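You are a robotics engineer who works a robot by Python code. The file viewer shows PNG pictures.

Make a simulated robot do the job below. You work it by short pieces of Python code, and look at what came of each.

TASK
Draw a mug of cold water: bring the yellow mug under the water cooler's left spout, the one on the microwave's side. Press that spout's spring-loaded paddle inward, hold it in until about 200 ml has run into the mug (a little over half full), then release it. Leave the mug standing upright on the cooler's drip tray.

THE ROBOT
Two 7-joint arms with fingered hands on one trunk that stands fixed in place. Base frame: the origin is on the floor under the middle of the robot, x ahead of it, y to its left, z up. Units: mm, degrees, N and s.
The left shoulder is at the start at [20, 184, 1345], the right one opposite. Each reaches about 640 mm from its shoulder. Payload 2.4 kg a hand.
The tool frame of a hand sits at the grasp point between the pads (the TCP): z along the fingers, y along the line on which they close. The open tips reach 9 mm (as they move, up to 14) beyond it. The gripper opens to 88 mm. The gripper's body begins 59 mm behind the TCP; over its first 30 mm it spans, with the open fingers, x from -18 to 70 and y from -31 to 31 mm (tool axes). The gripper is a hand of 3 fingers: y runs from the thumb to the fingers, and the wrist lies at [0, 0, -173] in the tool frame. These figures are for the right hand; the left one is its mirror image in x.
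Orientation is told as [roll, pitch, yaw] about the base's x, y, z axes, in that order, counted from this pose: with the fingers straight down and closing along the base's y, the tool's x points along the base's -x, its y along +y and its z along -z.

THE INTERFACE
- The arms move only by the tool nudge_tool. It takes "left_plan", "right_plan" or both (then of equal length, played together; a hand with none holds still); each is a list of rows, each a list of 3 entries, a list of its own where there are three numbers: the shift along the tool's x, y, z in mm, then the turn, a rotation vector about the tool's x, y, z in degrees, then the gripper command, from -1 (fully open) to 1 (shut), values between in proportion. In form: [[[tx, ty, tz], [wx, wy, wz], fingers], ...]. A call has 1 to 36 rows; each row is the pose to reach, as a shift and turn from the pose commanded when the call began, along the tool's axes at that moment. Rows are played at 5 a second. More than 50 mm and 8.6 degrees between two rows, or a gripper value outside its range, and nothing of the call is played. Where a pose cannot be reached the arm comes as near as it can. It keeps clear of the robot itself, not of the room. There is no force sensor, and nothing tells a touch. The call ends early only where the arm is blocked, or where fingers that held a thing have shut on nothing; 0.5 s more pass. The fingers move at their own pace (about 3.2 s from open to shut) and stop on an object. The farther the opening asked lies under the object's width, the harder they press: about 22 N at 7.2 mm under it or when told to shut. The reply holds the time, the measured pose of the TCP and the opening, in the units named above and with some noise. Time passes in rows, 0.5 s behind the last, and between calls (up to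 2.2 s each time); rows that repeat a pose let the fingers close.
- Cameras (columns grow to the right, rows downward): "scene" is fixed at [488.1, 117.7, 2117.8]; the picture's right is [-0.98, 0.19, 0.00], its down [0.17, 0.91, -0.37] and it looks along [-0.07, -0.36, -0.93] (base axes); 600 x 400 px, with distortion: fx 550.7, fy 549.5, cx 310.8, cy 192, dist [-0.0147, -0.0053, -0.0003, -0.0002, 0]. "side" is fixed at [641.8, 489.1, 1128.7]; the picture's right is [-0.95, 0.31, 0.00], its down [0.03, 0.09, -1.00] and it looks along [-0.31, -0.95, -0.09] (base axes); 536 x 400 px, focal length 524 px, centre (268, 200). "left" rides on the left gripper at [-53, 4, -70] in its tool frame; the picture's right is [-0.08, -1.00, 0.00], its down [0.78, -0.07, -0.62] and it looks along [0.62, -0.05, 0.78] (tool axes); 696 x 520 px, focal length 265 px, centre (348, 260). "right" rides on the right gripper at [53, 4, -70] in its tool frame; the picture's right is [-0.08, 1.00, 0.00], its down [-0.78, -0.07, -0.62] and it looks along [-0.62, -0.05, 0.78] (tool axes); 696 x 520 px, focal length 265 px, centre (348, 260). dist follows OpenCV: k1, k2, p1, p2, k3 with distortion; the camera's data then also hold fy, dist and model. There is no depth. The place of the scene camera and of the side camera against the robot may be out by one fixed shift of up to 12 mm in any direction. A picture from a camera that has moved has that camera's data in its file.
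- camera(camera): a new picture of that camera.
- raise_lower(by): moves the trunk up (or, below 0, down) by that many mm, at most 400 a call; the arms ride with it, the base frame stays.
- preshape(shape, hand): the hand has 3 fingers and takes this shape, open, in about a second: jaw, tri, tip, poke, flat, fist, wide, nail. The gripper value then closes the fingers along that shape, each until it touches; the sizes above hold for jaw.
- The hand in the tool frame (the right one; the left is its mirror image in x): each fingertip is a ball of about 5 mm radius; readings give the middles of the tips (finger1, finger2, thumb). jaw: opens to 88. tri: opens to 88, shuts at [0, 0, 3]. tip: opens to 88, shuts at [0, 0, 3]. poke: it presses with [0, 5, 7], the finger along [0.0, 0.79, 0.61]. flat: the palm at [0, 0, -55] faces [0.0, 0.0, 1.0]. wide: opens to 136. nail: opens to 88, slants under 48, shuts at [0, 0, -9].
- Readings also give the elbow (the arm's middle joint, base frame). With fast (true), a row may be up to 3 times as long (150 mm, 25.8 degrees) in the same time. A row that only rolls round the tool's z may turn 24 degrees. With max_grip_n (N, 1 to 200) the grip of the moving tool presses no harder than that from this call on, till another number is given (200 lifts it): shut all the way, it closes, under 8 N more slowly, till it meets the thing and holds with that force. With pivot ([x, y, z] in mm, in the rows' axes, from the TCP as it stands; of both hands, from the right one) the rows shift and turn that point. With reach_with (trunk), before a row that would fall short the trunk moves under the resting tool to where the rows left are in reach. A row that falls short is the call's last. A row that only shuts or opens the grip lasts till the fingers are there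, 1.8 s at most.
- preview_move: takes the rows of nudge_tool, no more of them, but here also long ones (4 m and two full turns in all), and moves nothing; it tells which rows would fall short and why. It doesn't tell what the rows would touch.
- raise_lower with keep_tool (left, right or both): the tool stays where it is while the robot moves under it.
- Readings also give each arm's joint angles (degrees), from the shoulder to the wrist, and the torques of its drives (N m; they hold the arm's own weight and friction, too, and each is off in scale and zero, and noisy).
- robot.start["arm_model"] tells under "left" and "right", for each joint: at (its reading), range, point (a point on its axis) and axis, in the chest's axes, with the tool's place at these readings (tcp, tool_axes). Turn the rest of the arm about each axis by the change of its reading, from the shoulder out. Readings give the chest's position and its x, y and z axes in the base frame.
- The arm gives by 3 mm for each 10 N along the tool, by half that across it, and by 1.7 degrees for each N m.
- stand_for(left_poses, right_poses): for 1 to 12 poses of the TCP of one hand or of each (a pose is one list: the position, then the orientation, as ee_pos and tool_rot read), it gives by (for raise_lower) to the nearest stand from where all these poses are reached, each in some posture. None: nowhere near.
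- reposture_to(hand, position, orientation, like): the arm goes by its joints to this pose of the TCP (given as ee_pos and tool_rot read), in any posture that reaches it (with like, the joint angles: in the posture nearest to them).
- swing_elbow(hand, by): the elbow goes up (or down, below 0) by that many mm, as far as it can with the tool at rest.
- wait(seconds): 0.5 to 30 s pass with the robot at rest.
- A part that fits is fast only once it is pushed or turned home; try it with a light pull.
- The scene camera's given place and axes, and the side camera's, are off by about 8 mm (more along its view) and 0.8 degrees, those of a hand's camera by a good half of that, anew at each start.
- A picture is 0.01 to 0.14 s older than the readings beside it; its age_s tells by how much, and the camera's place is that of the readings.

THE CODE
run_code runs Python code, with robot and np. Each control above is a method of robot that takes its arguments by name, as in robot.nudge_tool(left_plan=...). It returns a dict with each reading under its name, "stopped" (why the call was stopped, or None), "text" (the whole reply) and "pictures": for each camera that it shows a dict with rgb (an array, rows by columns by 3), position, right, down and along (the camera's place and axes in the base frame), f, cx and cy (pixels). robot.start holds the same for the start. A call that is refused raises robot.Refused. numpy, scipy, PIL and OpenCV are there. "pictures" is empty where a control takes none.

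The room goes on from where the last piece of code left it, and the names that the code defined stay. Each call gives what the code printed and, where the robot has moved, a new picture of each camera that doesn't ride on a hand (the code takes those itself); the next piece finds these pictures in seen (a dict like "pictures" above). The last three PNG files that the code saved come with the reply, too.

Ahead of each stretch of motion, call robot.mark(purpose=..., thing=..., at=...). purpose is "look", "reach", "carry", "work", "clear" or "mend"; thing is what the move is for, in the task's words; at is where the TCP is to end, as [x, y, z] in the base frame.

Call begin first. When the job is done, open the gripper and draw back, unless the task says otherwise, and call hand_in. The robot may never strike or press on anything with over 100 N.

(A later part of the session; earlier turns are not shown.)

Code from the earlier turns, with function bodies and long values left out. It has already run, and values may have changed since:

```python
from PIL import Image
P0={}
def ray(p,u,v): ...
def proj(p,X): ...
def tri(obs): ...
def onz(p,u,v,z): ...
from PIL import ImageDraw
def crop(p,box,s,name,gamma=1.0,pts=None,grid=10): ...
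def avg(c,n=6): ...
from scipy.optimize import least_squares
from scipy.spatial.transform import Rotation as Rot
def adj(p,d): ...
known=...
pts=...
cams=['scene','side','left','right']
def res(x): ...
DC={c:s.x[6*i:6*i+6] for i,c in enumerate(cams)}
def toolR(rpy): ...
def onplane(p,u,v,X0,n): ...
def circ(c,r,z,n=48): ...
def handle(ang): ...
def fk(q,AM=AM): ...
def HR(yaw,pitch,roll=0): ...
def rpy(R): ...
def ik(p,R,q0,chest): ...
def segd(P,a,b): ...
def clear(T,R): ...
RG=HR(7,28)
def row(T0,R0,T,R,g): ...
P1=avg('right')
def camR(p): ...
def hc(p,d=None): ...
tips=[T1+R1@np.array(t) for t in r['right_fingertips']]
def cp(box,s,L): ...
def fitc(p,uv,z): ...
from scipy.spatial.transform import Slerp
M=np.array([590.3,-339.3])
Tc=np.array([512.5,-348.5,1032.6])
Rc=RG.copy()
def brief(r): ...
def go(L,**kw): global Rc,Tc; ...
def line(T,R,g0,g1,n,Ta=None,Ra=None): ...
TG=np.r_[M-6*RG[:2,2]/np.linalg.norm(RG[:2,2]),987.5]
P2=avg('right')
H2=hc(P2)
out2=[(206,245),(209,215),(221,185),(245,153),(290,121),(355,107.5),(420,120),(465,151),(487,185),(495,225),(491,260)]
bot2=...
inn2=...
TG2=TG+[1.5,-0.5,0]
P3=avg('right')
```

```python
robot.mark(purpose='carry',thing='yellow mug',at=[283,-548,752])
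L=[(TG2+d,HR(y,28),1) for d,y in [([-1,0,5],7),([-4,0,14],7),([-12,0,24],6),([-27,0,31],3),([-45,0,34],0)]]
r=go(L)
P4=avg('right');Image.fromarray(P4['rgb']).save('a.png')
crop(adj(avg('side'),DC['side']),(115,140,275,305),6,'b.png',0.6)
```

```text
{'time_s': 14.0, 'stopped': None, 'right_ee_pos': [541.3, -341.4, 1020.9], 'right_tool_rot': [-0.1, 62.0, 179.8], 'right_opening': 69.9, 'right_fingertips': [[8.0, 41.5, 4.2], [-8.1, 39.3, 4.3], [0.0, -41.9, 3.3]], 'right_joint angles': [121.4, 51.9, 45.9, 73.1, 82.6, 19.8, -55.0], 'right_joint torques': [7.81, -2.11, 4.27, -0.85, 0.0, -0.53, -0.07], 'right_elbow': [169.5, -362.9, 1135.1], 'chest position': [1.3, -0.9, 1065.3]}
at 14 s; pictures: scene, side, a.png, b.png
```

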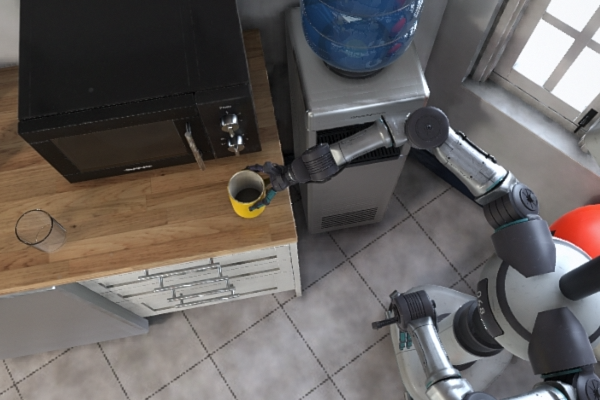

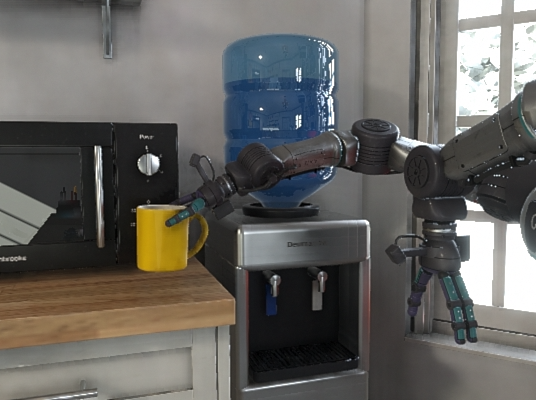

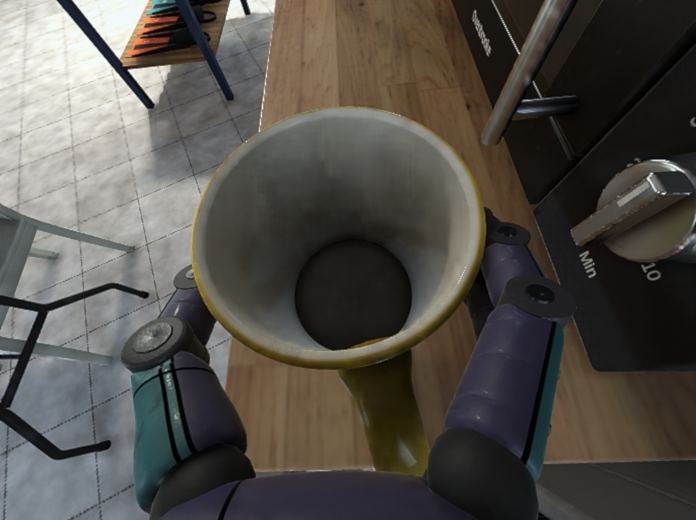

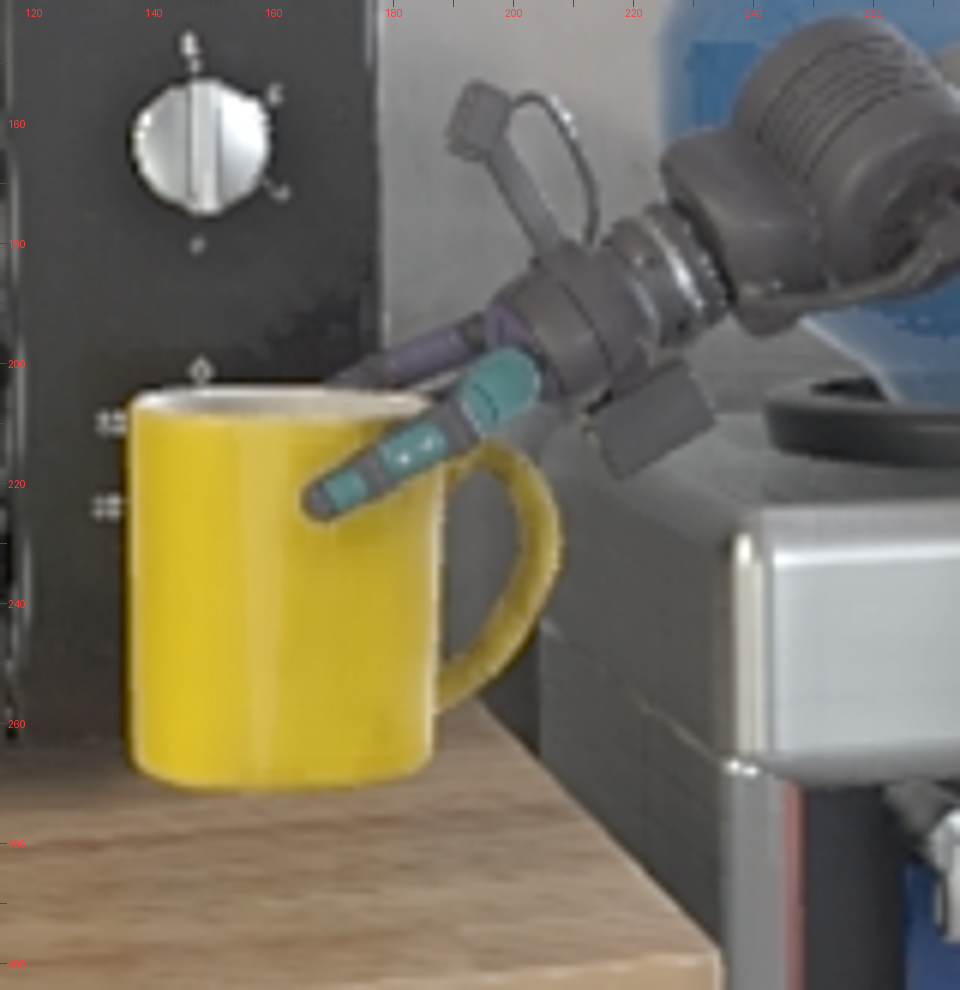

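```python
from scipy.interpolate import PchipInterpolator as PC
def path(W,n):
    W=np.array(W,float)  # x,y,z,yaw,pitch,g
    d=np.r_[0,np.cumsum(np.maximum(np.linalg.norm(np.diff(W[:,:3],axis=0),axis=1),3*np.linalg.norm(np.diff(W[:,3:5],axis=0),axis=1)))];f=PC(d/d[-1],W)
    t=np.arange(1,n+1)/n;s=0.4*t+0.6*(3*t*t-2*t**3)
    return [(w[:3],HR(w[3],w[4]),float(np.clip(w[5],-1,1))) for w in f(s)]
L=path([[*Tc,0,28,1],[440,-360,1021,-22,28,1],[370,-390,1000,-42,28,1],[315,-420,900,-60,28,1],[280,-438,805,-70,28,1],[272,-456,770,-72,28,1]],22)
pv=robot.preview_move(right_plan=[row(Tc,Rc,*l) for l in L])['text'];print(pv)
if pv.startswith('every row'):
    r=go(L)
    P5=avg('right');crop(P5,(0,0,696,520),2,'a.png',0.6,grid=20)
    S5=adj(avg('side'),DC['side']);crop(S5,(225,230,385,400),6,'b.png',0.6)
```

```text
every row is in reach
right fingertips at the last pose, as now bent (base frame): [[234.0, -476.0, 775.0], [233.0, -469.0, 760.0], [312.0, -446.0, 768.0]]
{'time_s': 18.8, 'stopped': None, 'right_ee_pos': [272.4, -455.3, 768.9], 'right_tool_rot': [0.0, 62.0, 108.2], 'right_opening': 69.8, 'right_fingertips': [[8.0, 41.5, 4.2], [-8.1, 39.3, 4.3], [0.0, -41.9, 3.3]], 'right_joint angles': [89.9, 61.6, 29.0, 104.9, 21.4, 84.3, 65.4], 'right_joint torques': [4.73, -0.08, 1.89, 0.18, -0.19, 0.72, -0.06], 'right_elbow': [145.6, -388.5, 1041.0], 'chest position': [1.1, -0.9, 1065.3]}
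at 19 s; pictures: scene, side, a.png, b.png
```

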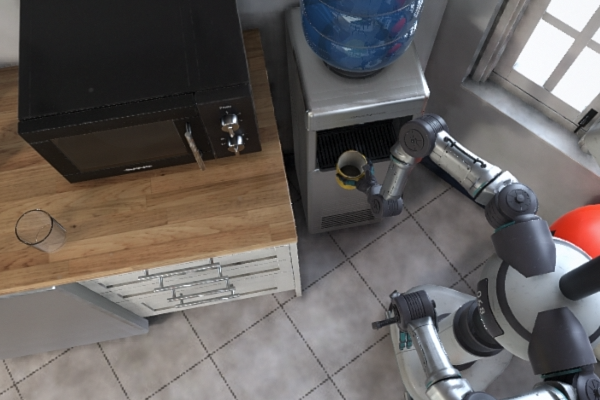

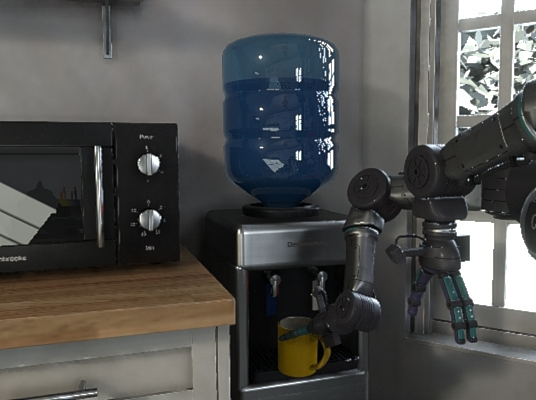

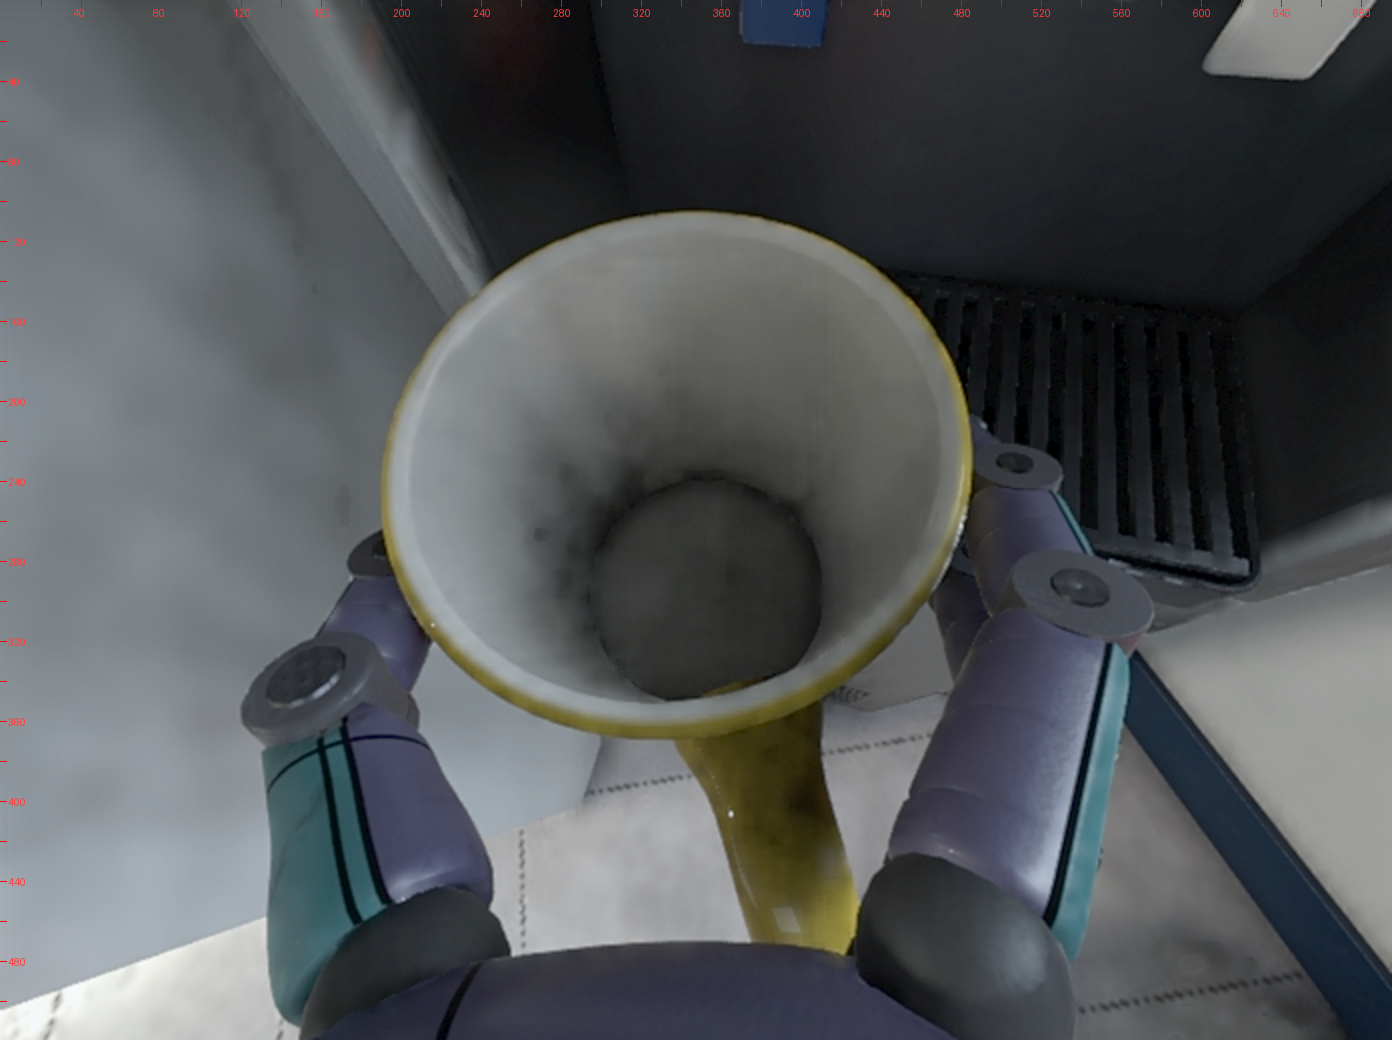

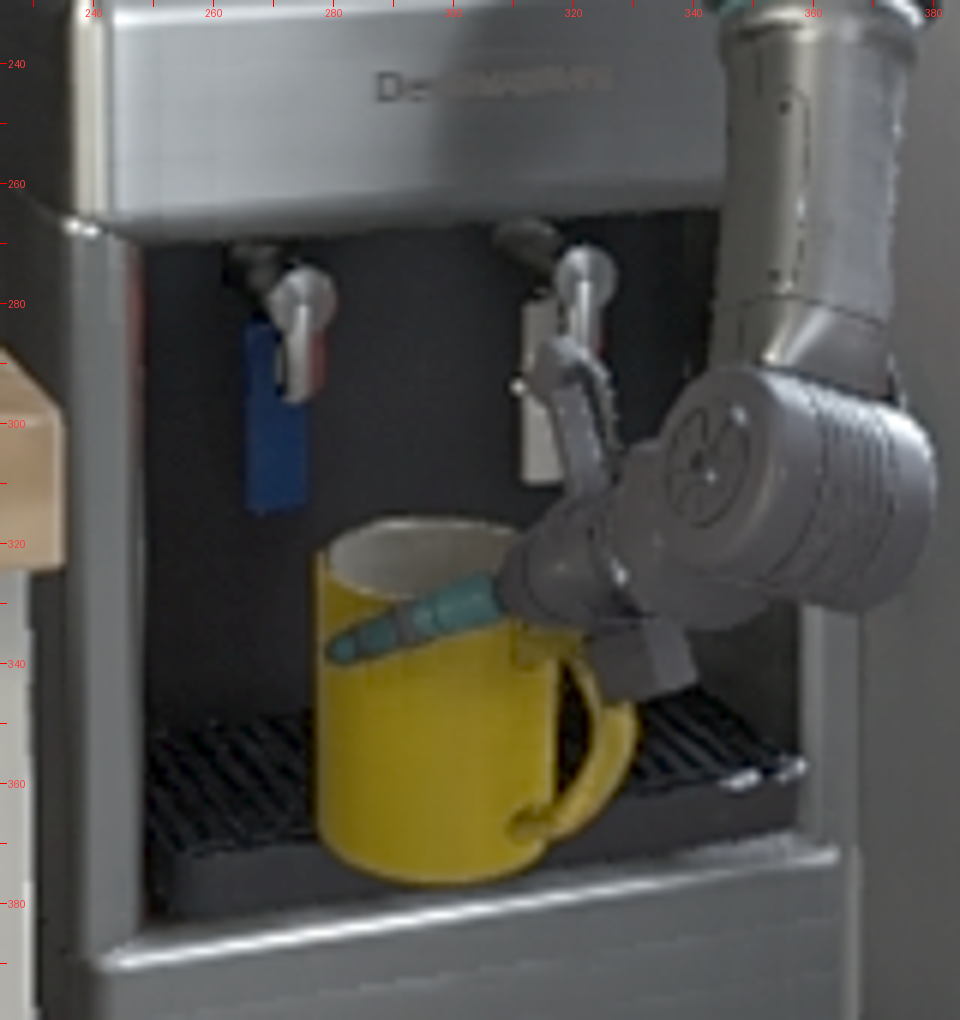

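```python
pts['b+']['r5']=(370,20);pts['b-']['r5']=(410.5,22.5);pts['w+']['r5']=(601,36);pts['w-']['r5']=(654,39.5);pts['tbr']['r5']=(618,158);pts['tfr']['r5']=(625.5,291.5)
pts['ctop']['r1']=(217,395)
pts['knob']={'side':(150,218),'scene':(236,151),'r1':(568,193)}
known2=known+[('side',tips[0],175.7,198),('side',tips[1],181,206),('side',tips[2],206.2,209),('side',Tc+[0,0,-1]+Rc@np.array([0,-41.9,3.3]),281.3,337.6),
 ('side',[590.2,-340.3,1006],134.5,229.5),('scene',[590.2,-340.3,1006],227.7,195.3),('right',[590.2,-340.3,1006],310.5,353.8)]
V={'scene':P0['scene'],'side':P0['side'],'left':P0['left'],'right':P0['right'],'r1':P1,'r5':P5}
def BA():
    names=list(pts);ex=[k for k in V if k[0]=='r']
    def cams_(x):
        C={c:adj(V[c],x[6*i:6*i+6]) for i,c in enumerate(cams[:3])}
        for j,k in enumerate(ex): C[k]=adj(hc(V[k],x[18:24]),x[24+6*j:30+6*j])
        return C
    o=24+6*len(ex)
    X0=np.array([tri([(V[c],*uv) for c,uv in pts[n].items()])[0] for n in names])
    def res(x):
        C=cams_(x);r=[]
        for i in range(4+len(ex)):
            s=(8,0.5) if i<2 else (2.5,0.3) if i<4 else (0.8,0.15)
            r+=list(x[6*i:6*i+3]/s[0])+list(x[6*i+3:6*i+6]/s[1])
        for c,X,u,v in known2: r+=list((proj(C[c],X)[0]-[u,v])/0.8)
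        for j,n in enumerate(names):
            for c,uv in pts[n].items(): r+=list((proj(C[c],x[o+3*j:o+3+3*j])[0]-uv)/(0.7 if c[0]=='s' else 1.3))
        return np.array(r)
    s=least_squares(res,np.r_[np.zeros(o),X0.ravel()],loss='soft_l1')
    C=cams_(s.x);print(s.x[:o].reshape(-1,6))
    for j,n in enumerate(names): X=s.x[o+3*j:o+3+3*j];print(n,X,[(c,tuple(np.round(proj(C[c],X)[0]-uv,1).tolist())) for c,uv in pts[n].items()])
    return s.x,C
xx,C2=BA()
dR2=xx[18:24];DC2={c:xx[6*i:6*i+6] for i,c in enumerate(cams[:3])}
def mugfit(p,out,bot,x0):
    def f(x):
        ax=np.array([x[3],x[4],1]);ax/=np.linalg.norm(ax);r=[]
        for uv,h,rad in ((out,-1.5,40.2),(bot,-90,34.4)):
            c=x[:3]+ax*h
            r+=[np.linalg.norm(onplane(p,u,v,c,ax)-c)-rad for u,v in uv]
        return r
    s=least_squares(f,np.r_[x0,0,0]);return s.x[:3],np.degrees(s.x[3:]),np.abs(s.fun).max()
out5=cp((0,0),2,[(381,495),(392,420),(425,352),(480,290),(570,236),(690,210),(810,228),(900,282),(955,360),(973,445),(965,520)])
bot5=cp((0,0),2,[(590,590),(605,535),(650,490),(708,476),(765,492),(808,535),(823,590),(808,650),(610,655),(650,693)])
print(mugfit(hc(P2,dR2),out2,bot2,[590,-340,1006]))
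print(mugfit(hc(P5,dR2),out5,bot5,Tc+[0,0,19]),Tc, Rc.T@(P5['position']-Tc))
```

```text
[[ 7.  -2.6  1.6  0.3  0.2  0.1]
 [ 0.8 -6.  -8.4 -0.5  0.   0. ]
 [ 0.9  0.3 -1.3  0.7 -0.   0. ]
 [ 1.2 -0.7  0.6 -0.1  0.2 -0. ]
 [ 0.1  0.3  0.1  0.1 -0.   0.1]
 [-0.1 -0.1  0.1  0.   0.  -0. ]
 [ 0.4 -0.3 -0.1 -0.  -0.1  0. ]]
ctop [ 455.1 -251.   908.8] [('side', (-0.2, -0.1)), ('right', (-0.3, -1.0)), ('r1', (-0.2, -0.1))]
cbot [ 455.7 -248.8  872.2] [('side', (-0.1, -0.0)), ('right', (1.1, -0.5)), ('scene', (0.0, -0.3))]
w+ [ 186.6 -592.2  767.7] [('side', (0.3, 0.0)), ('left', (-1.0, -0.4)), ('right', (-0.0, -0.6)), ('r5', (-0.3, -0.5))]
w- [ 165.1 -591.9  767.7] [('side', (-1.3, -0.3)), ('left', (-0.4, -0.3)), ('right', (-0.2, -0.4)), ('r5', (0.2, 0.2))]
b+ [ 296.9 -593.   767.2] [('side', (0.1, 0.1)), ('left', (-0.0, -0.8)), ('r5', (0.1, -0.1))]
b- [ 274.9 -590.6  768.4] [('side', (-1.1, -0.4)), ('left', (-1.6, 0.3)), ('right', (-0.3, -0.6)), ('r5', (-0.1, -0.0))]
tbr [ 110.2 -619.2  679.4] [('side', (-0.8, -0.9)), ('left', (-1.2, 1.8)), ('right', (-1.2, 0.4)), ('r5', (-0.2, 1.0))]
rim [ 589.4 -341.3 1005.6] [('scene', (-0.1, 0.0)), ('side', (0.1, 0.0)), ('right', (-0.1, 0.2))]
v1 [ 331.  -515.4  223.7] [('scene', (-0.0, -0.0)), ('right', (0.1, -0.0))]
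v2 [ 127.1 -513.4  235.5] [('scene', (-0.1, -0.1)), ('right', (0.4, -0.2))]
wnoz [ 173.6 -567.5  817.2] [('side', (0.3, 0.1)), ('left', (0.5, -0.4))]
wball [ 174.8 -558.6  854.1] [('side', (1.0, 0.2)), ('left', (1.1, -0.9))]
D [ 270.5 -519.9  935.9] [('side', (-0.1, 0.2)), ('right', (0.2, 1.0)), ('scene', (0.8, -0.2))]
tfl [ 346.9 -513.   678.1] [('side', (0.5, 0.2)), ('right', (1.2, -0.0)), ('scene', (-0.3, -0.1)), ('left', (1.9, 0.5))]
tfr [ 114.4 -511.6  678.2] [('side', (0.7, 0.1)), ('right', (0.8, 0.9)), ('scene', (0.6, 0.6)), ('left', (0.5, 0.2)), ('r5', (-0.0, -1.0))]
knob [ 556.9 -440.  1011.1] [('side', (-0.2, -0.1)), ('scene', (0.1, 0.4)), ('r1', (0.2, 0.2))]
(array([ 591. , -341.9, 1005.3]), array([-0.2, -0.2]), np.float64(0.39772365007624444))
(array([ 273.7, -460.2,  788. ]), array([-0.7,  2. ]), np.float64(0.5480532006402115)) [ 272. -456.  770.] [ 50.9   4.9 -70.6]
at 19 s; pictures: none, as the robot has not moved
```

```python
robot.mark(purpose='carry',thing='yellow mug',at=[284,-542,755])
r=go(line([284,-540,765],HR(-72,30),1,1,7))
P6=avg('right');crop(P6,(0,0,696,520),2,'a.png',0.6,grid=20)
S6=adj(avg('side'),DC2['side']);crop(S6,(225,230,385,400),6,'b.png',0.6)
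```

```text
{'time_s': 20.7, 'stopped': None, 'right_ee_pos': [282.6, -540.2, 765.3], 'right_tool_rot': [0.2, 59.7, 108.3], 'right_opening': 69.8, 'right_fingertips': [[8.0, 41.5, 4.2], [-8.1, 39.3, 4.3], [0.0, -41.9, 3.3]], 'right_joint angles': [92.1, 67.2, 26.2, 86.7, 20.2, 62.0, 57.4], 'right_joint torques': [4.67, 0.18, 1.77, -0.72, -0.23, 0.57, -0.07], 'right_elbow': [123.2, -400.9, 1045.8], 'chest position': [1.0, -1.0, 1065.3]}
at 21 s; pictures: scene, side, a.png, b.png
```

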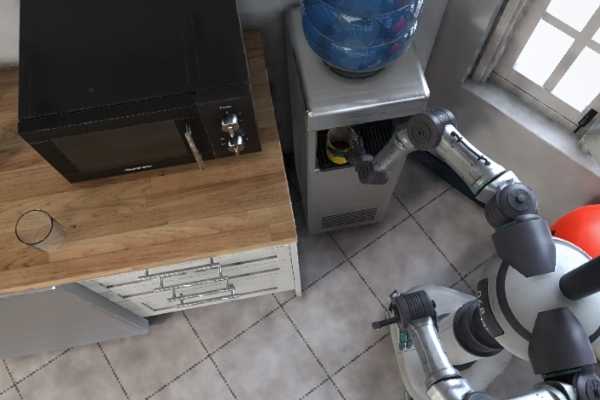

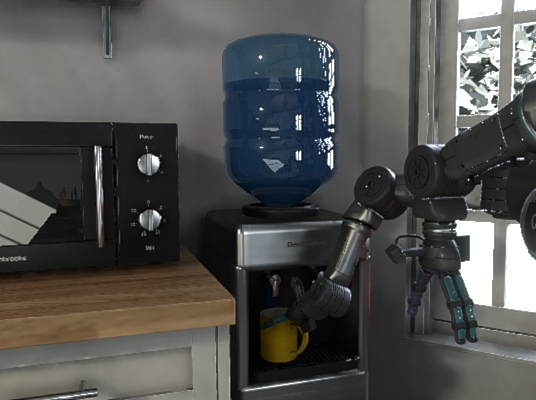

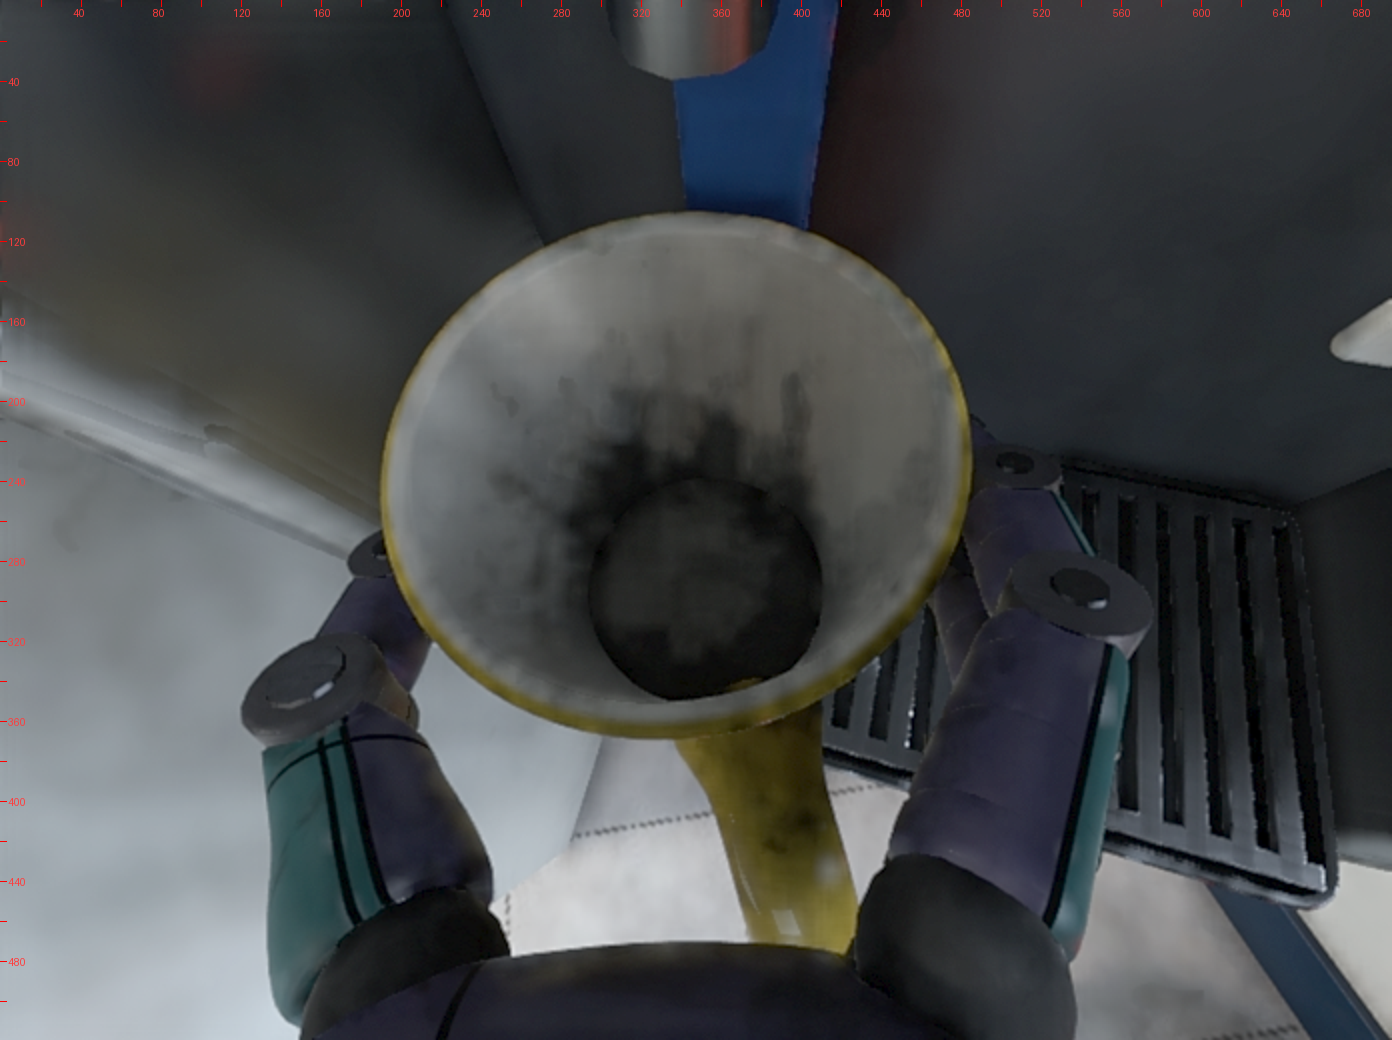

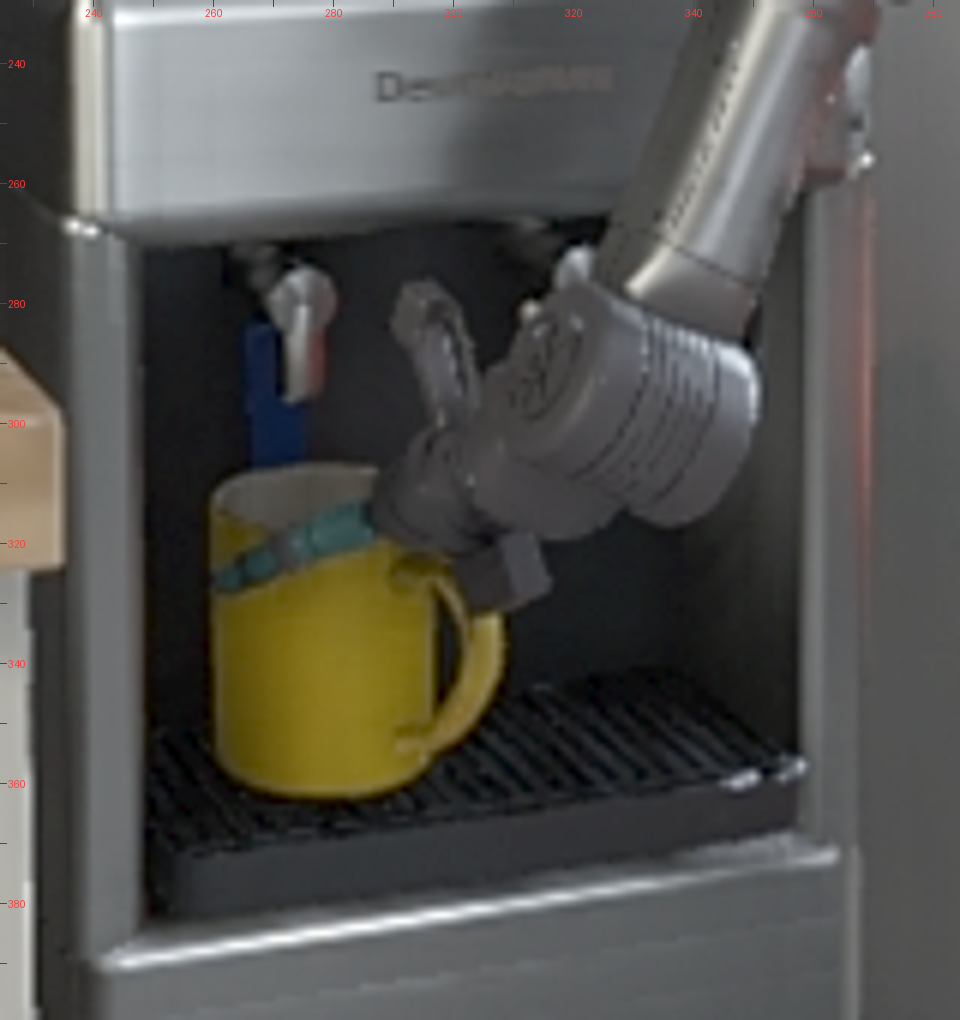

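```python
V['r6']=P6
pts['w+']['r6']=(664,174);pts['tbr']['r6']=(649.5,251);pts['tfr']['r6']=(663.5,448)
xx,C2=BA();dR2=xx[18:24];DC2={c:xx[6*i:6*i+6] for i,c in enumerate(cams[:3])}
H6=hc(P6,dR2)
print('mug',mugfit(H6,out5,bot5,Tc+[0,0,19]))
for y in (-588,-592,-596): print(y,[onplane(H6,u,v,[0,y,0],[0,1,0]) for u,v in [(336.5,40.5),(343,103.5),(418.5,0),(404,112)]])
nz=[(303.5,5),(305,17),(313,31),(337,39.5),(358,37),(374,29),(385,12)]
for z in (812,816,820): print('noz',z,fitc(H6,nz,z))
print(robot.camera(camera='right').keys())
from scipy.ndimage import map_coordinates as mc, gaussian_filter1d as gf
def rimpts(p,c=(340,236)):
    a=p['rgb'].astype(float);Y=((a[...,0]+a[...,1])/2-a[...,2])/(a.mean(2)+15);o=[]
    rr=np.arange(95,175,0.5)
    for t in np.radians(np.arange(0,360,5)):
        y=mc(Y,[c[1]+rr*np.sin(t),c[0]+rr*np.cos(t)],order=1);i=np.argmax(y>0.3)
        if y[i]>0.3 and i>0:o.append((c[0]+rr[i]*np.cos(t),c[1]+rr[i]*np.sin(t)))
    return o
def rimfit(p,x0,rad=38.7,c=(340,236)):
    uv=rimpts(p,c);D=np.array([ray(p,u,v)[1] for u,v in uv]);o=p['position']
    def f(x):
        ax=np.array([x[3],x[4],1]);X=o+D*(((x[:3]-o)@ax)/(D@ax))[:,None];return np.linalg.norm(X-x[:3],axis=1)-rad
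    s=least_squares(f,np.r_[x0,0,0],loss='cauchy',f_scale=0.3);return s.x
x6=rimfit(H6,Tc+[2,-6,19]);print(x6[:3],np.degrees(x6[3:]))
x2=rimfit(hc(P2,dR2),[590,-340,1006],c=(350,232));print(x2[:3],np.degrees(x2[3:]))
```

```text
[[ 6.4 -2.6  1.5  0.3  0.1  0.1]
 [ 0.5 -6.  -7.9 -0.4 -0.   0. ]
 [ 1.   0.3 -1.4  0.7 -0.1  0. ]
 [ 1.9 -0.8  0.5 -0.1  0.1 -0. ]
 [ 0.1  0.3  0.1  0.1 -0.   0.1]
 [-0.1 -0.   0.   0.   0.  -0. ]
 [ 0.8 -0.2 -0.2  0.  -0.1  0.1]
 [-0.4 -0.1  0.2 -0.   0.  -0. ]]
ctop [ 455.  -251.2  908.8] [('side', (-0.1, -0.0)), ('right', (-0.5, -1.1)), ('r1', (-0.3, -0.1))]
cbot [ 455.8 -248.9  872.3] [('side', (-0.1, -0.0)), ('right', (1.0, -0.5)), ('scene', (0.1, -0.3))]
w+ [ 186.7 -592.6  767.3] [('side', (0.3, 0.1)), ('left', (-1.1, -0.4)), ('right', (0.1, -0.5)), ('r5', (-0.4, -0.4)), ('r6', (0.1, -0.1))]
w- [ 165.1 -592.5  767.2] [('side', (-1.3, -0.3)), ('left', (-0.4, -0.3)), ('right', (-0.2, -0.3)), ('r5', (0.2, 0.2))]
b+ [ 297.1 -593.2  767. ] [('side', (0.1, 0.1)), ('left', (-0.1, -0.8)), ('r5', (0.1, -0.1))]
b- [ 275.1 -591.1  768.1] [('side', (-1.2, -0.4)), ('left', (-1.5, 0.3)), ('right', (-0.2, -0.5)), ('r5', (-0.1, -0.0))]
tbr [ 109.1 -622.7  676.8] [('side', (-0.9, -0.5)), ('left', (-1.0, 1.9)), ('right', (-2.3, -0.0)), ('r5', (-1.1, 0.2)), ('r6', (0.4, 0.5))]
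rim [ 589.4 -341.3 1005.7] [('scene', (-0.1, 0.0)), ('side', (0.1, 0.0)), ('right', (-0.1, 0.1))]
v1 [ 331.3 -516.4  221.7] [('scene', (-0.0, -0.0)), ('right', (0.1, -0.1))]
v2 [ 127.1 -514.7  232.1] [('scene', (-0.1, -0.1)), ('right', (0.4, -0.2))]
wnoz [ 173.7 -567.7  816.9] [('side', (0.3, 0.1)), ('left', (0.5, -0.4))]
wball [ 174.9 -558.9  853.8] [('side', (1.0, 0.2)), ('left', (1.1, -0.9))]
D [ 270.6 -520.   935.7] [('side', (-0.1, 0.2)), ('right', (0.2, 1.0)), ('scene', (0.8, -0.2))]
tfl [ 347.1 -513.3  677.8] [('side', (0.5, 0.3)), ('right', (1.2, 0.0)), ('scene', (-0.3, -0.1)), ('left', (1.8, 0.6))]
tfr [ 115.1 -511.   678.6] [('side', (0.7, -0.1)), ('right', (1.3, 1.5)), ('scene', (0.6, 0.8)), ('left', (0.5, 0.1)), ('r5', (0.1, -0.3)), ('r6', (0.1, -0.4))]
knob [ 557.  -440.3 1011.1] [('side', (-0.2, -0.1)), ('scene', (0.0, 0.4)), ('r1', (0.1, 0.2))]
mug (array([ 285.6, -545.2,  784.2]), array([-0. , -0.1]), np.float64(0.5472050959186205))
-588 [array([ 296. , -588. ,  799.2]), array([ 295.8, -588. ,  779.9]), array([ 275. , -588. ,  809.2]), array([ 274.6, -588. ,  780. ])]
-592 [array([ 297.5, -592. ,  796.8]), array([ 297.3, -592. ,  776.6]), array([ 275.4, -592. ,  807.4]), array([ 275. , -592. ,  776.6])]
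-596 [array([ 298.9, -596. ,  794.4]), array([ 298.7, -596. ,  773.3]), array([ 275.8, -596. ,  805.5]), array([ 275.4, -596. ,  773.3])]
noz 812 (array([ 289.2, -575.8,    9.1]), np.float64(0.695655025666424))
noz 816 (array([ 286.6, -567.9,    8. ]), np.float64(0.6126459944280942))
noz 820 (array([ 283.9, -560. ,    6.9]), np.float64(0.5296369631531244))
dict_keys(['stopped', 'text', 'taken', 'pictures'])
[ 286.4 -544.4  783.5] [1.2 1. ]
[ 590.8 -341.7 1005.1] [-0.8  0.8]
at 21 s; pictures: none, as the robot has not moved
```

```python
import time
m6=np.r_[285.6,-545.2,784.2,0,np.radians(-0.1)];bias=m6-x6
hh=np.arange(0,90.1,0.5);rh=34.4+2.1*hh/90;vh=np.r_[0,np.cumsum(np.pi*((rh[1:]+rh[:-1])/2)**2*0.5)]/1000
def rings(x,ang):
    ax=np.array([x[3],x[4],1]);ax/=np.linalg.norm(ax)
    c=x[:3]+np.outer(hh-90,ax)
    return c[:,None,:]+rh[:,None,None]*np.c_[np.cos(ang),np.sin(ang),0*ang][None]
def gauge(p,label=''):
    Hh=hc(p,dR2);x=rimfit(Hh,Tc+[2,-6,19])+bias
    ang=np.radians(np.arange(-72-100,-72+100,2.));G=rings(x,ang)
    uv=proj(Hh,G.reshape(-1,3));a=p['rgb'].astype(float)
    U=np.stack([mc(a[...,k],[uv[:,1],uv[:,0]],order=1).reshape(G.shape[:2]) for k in range(3)],-1)
    g=gf(np.log(U+8),1.5,axis=0,order=1);sc=np.linalg.norm(np.median(g,axis=1),axis=1)
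    pk=[i for i in range(1,len(sc)-20) if sc[i]>sc[i-1] and sc[i]>=sc[i+1]];pk.sort(key=lambda i:-sc[i])
    box=(180,0,500,380);s=2.5
    im=Image.fromarray(((a/255)**0.55*255).astype(np.uint8)).crop(box);im=im.resize((int(im.width*s),int(im.height*s)),Image.BICUBIC);d=ImageDraw.Draw(im)
    UV=uv.reshape(len(hh),-1,2)
    for v in (0,50,100,150,200,250):
        i=np.argmin(abs(vh-v))
        for j in (0,15,30,70,85,99):
            X=(UV[i,j,0]-box[0]+.5)*s;Y=(UV[i,j,1]-box[1]+.5)*s;d.ellipse([X-1.5,Y-1.5,X+1.5,Y+1.5],fill=(255,0,255) if v!=200 else (255,0,0))
            if j==30:d.text((X+4,Y-5),str(v),fill=(255,0,255))
    d.text((5,5),label,fill=(255,255,0))
    return x,[(round(vh[i]),round(sc[i]*1000)) for i in pk[:4]],im,U
def side_by(ims,name):
    W=Image.new('RGB',(sum(i.width for i in ims),max(i.height for i in ims)));o=0
    for i in ims:W.paste(i,(o,0));o+=i.width
    W.save(name)
print(gauge(P6)[:2])
def snap(c='right'): return robot.camera(camera=c)['pictures'][c]
Tfree=Tc.copy();RW=Rc.copy()
robot.mark(purpose='work',thing="left spout's paddle",at=[284.5,-559,765])
r=go([(Tfree+[0.5,-d,0],RW,1) for d in (5,11,16,19)])
tA=r['time_s'];A=snap();LOG=[(tA,A)]
try:
    r=robot.wait(seconds=0.5);tB=r['time_s'];B=snap();LOG.append((tB,B))
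    ga,gb=gauge(A,str(tA)),gauge(B,str(tB))
    for t,g in ((tA,ga),(tB,gb)):print(t,g[0][:3],np.degrees(g[0][3:]),g[1])
    side_by([ga[2],gb[2]],'a.png')
    hurry=tB-tA>1.6 or (gb[1][0][0]>75 and gb[1][0][1]>60)
except Exception as ex:
    print(ex);hurry=True
if hurry:
    print('RELEASED');r=go([(Tfree+[0.5,-9,0],RW,1),(Tfree+[0.5,-3,0],RW,1)])
```

```text
(array([ 285.6, -545.2,  784.2,    0. ,   -0. ]), [(4, 38), (112, 26), (125, 24), (83, 24)])
{'time_s': 21.8, 'stopped': None, 'right_ee_pos': [284.4, -558.1, 766.0], 'right_tool_rot': [0.2, 59.7, 108.3], 'right_opening': 70.0, 'right_fingertips': [[8.0, 41.5, 4.2], [-8.1, 39.3, 4.3], [0.0, -41.9, 3.3]], 'right_joint angles': [91.1, 67.1, 26.0, 81.8, 20.5, 57.3, 56.8], 'right_joint torques': [4.06, -0.43, 1.99, -1.28, -0.28, 0.73, 0.02], 'right_elbow': [124.3, -399.6, 1041.6], 'chest position': [1.0, -0.9, 1065.3]}
21.8 [ 286.  -564.9  785.6] [-0.6  0.9] [(11, 293), (26, 31), (116, 22), (56, 21)]
22.6 [ 286.2 -564.8  785.6] [-0.5  0.6] [(28, 255), (43, 30), (66, 23), (151, 22)]
at 23 s; pictures: scene, side, a.png
```

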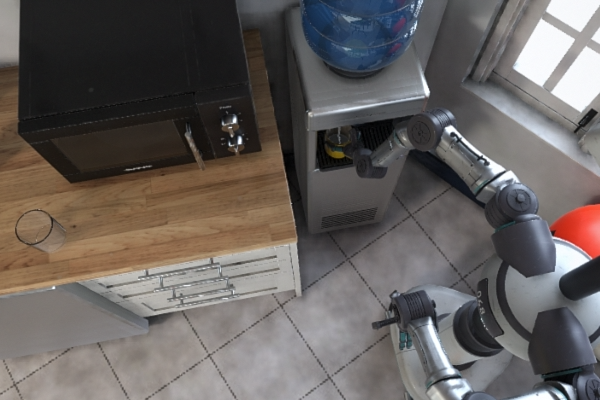

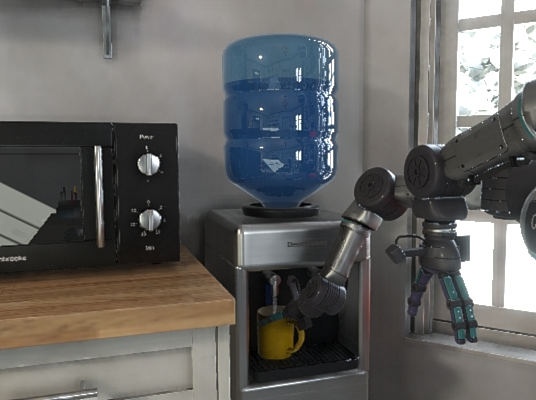

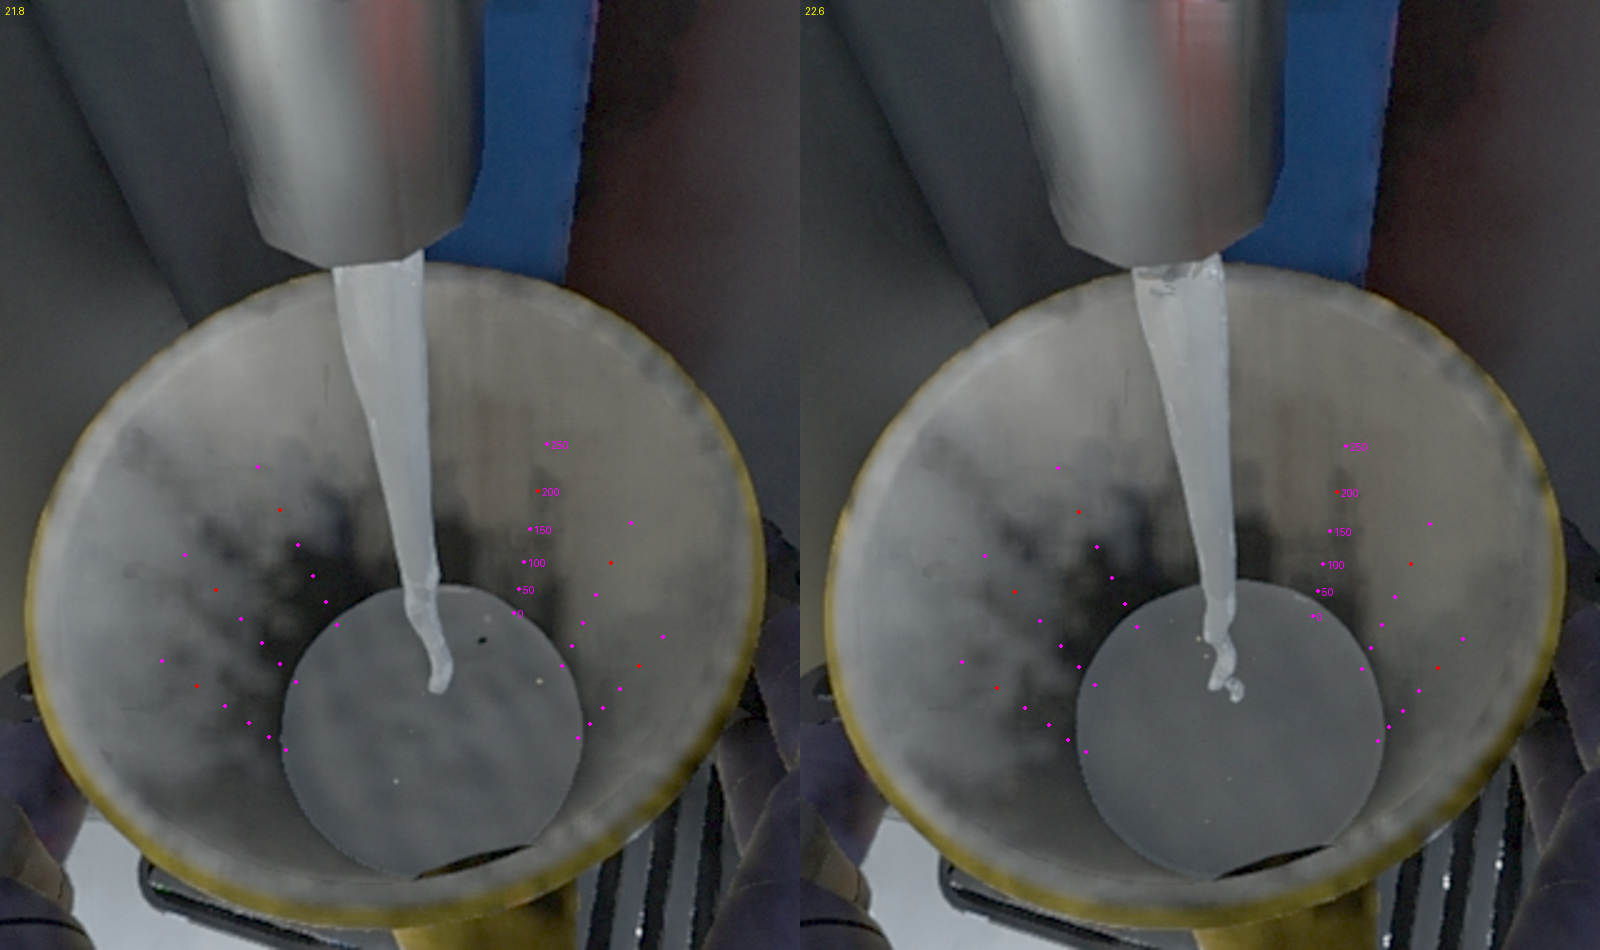

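```python
TV=[(21.8,11),(22.6,28)];rate=21.5;w=0.5;IM=[]
try:
    for k in range(14):
        r=robot.wait(seconds=w);t=r['time_s'];p=snap();LOG.append((t,p));g=gauge(p,str(t));IM.append(g[2])
        pred=TV[-1][1]+rate*(t-TV[-1][0])
        c=[q for q in g[1] if abs(q[0]-pred)<(40 if k==0 else 18) and q[1]>40]
        if c:
            v=c[0][0];TV.append((t,v));rate=np.polyfit(*np.array(TV).T,1)[0]
        else: v=pred
        print(t,round(pred),v,round(rate,1),g[1])
        rem=(202-v)/rate-0.7
        if rem<0.35:break
        if rem<1.7:
            robot.wait(seconds=float(max(0.5,rem-0.2)));break
        w=float(np.clip(rem-1.5,0.5,1.0))
finally:
    r=go([(Tfree+[0.5,-10,0],RW,1),(Tfree+[0.5,-3,0],RW,1)])
p=snap();g=gauge(p,'end');print(g[0][:3],np.degrees(g[0][3:]),g[1]);side_by([IM[-1],g[2]],'a.png')
```

```text
25.8 97 81 17.2 [(81, 141), (120, 20), (125, 19), (151, 19)]
27.2 105 104 17.0 [(104, 145), (120, 27), (153, 20), (143, 19)]
28.5 126 124 16.8 [(124, 120), (149, 21), (159, 20), (137, 18)]
29.9 147 147 16.6 [(147, 108), (163, 19), (167, 19), (244, 14)]
31.2 169 172 16.8 [(172, 48), (250, 13), (244, 13), (257, 11)]
{'time_s': 33.6, 'stopped': None, 'right_ee_pos': [283.8, -543.5, 765.0], 'right_tool_rot': [0.1, 59.7, 108.2], 'right_opening': 69.7, 'right_fingertips': [[8.0, 41.5, 4.2], [-8.1, 39.3, 4.3], [0.0, -41.9, 3.3]], 'right_joint angles': [91.8, 66.7, 26.1, 85.6, 20.5, 61.1, 57.5], 'right_joint torques': [4.4, 0.12, 1.93, -0.86, -0.48, 0.89, 0.02], 'right_elbow': [123.6, -400.3, 1045.4], 'chest position': [1.2, -1.2, 1065.3]}
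[ 286.5 -547.8  783.6] [-0.3 -0.2] [(204, 34), (267, 15), (263, 14), (281, 14)]
at 34 s; pictures: scene, side, a.png
```

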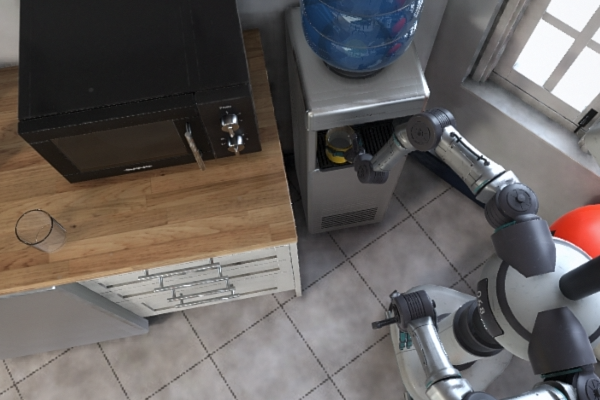

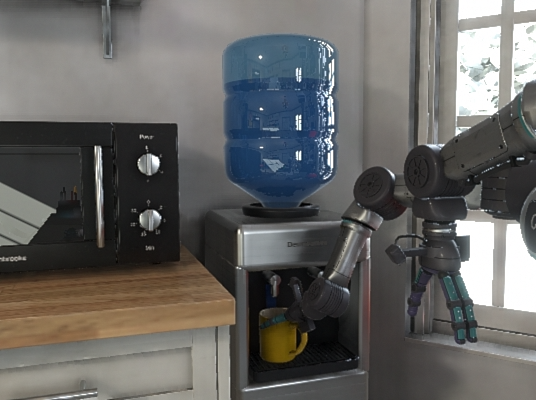

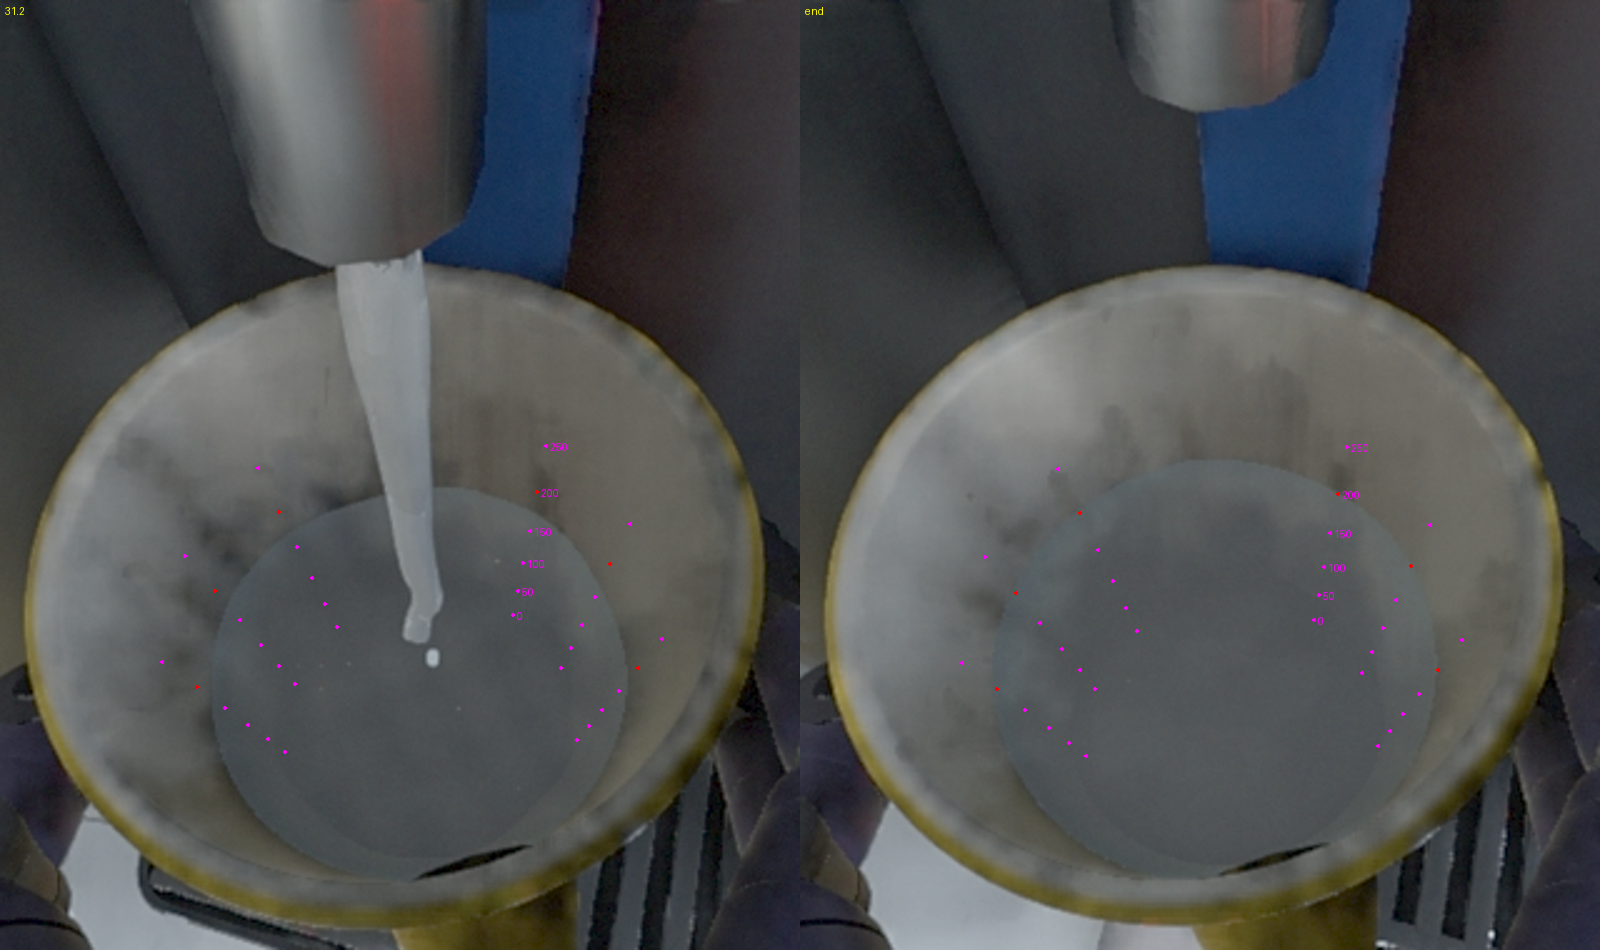

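```python
P7=avg('right');g7=gauge(P7);print(g7[0][:3],np.degrees(g7[0][3:]),g7[1],camR(P7).T@(g7[0][:3]-P7['position']))
robot.mark(purpose='carry',thing='yellow mug',at=[284.5,-542.5,754])
r=go([(np.array([284.5,-542.5,z]),RW,1) for z in (761.5,758,755.5,754)])
P8=avg('right');g8=gauge(P8);print(g8[0][:3],np.degrees(g8[0][3:]),g8[1],camR(P8).T@(g8[0][:3]-P8['position']))
crop(P8,(0,0,696,520),2,'a.png',0.6,grid=20)
S8=adj(avg('side'),DC2['side']);crop(S8,(225,230,385,400),6,'b.png',0.6)
```

```text
[ 286.6 -547.8  783.6] [-0.2  0.1] [(202, 32), (281, 15), (269, 15), (277, 14)] [ -1.8 -15.   72.4]
{'time_s': 34.7, 'stopped': None, 'right_ee_pos': [284.0, -541.1, 754.4], 'right_tool_rot': [0.0, 59.8, 108.3], 'right_opening': 69.7, 'right_fingertips': [[8.0, 41.5, 4.2], [-8.1, 39.3, 4.3], [0.0, -41.9, 3.3]], 'right_joint angles': [88.3, 64.5, 26.8, 83.4, 20.8, 60.3, 60.1], 'right_joint torques': [4.22, 0.18, 1.63, -0.4, -0.27, 0.09, -0.04], 'right_elbow': [131.4, -393.0, 1037.8], 'chest position': [0.8, -0.8, 1065.4]}
[ 285.9 -548.7  775.1] [-0.4  0. ] [(198, 33), (267, 15), (240, 14), (279, 14)] [ -1.7 -15.2  72.1]
at 35 s; pictures: scene, side, a.png, b.png
```

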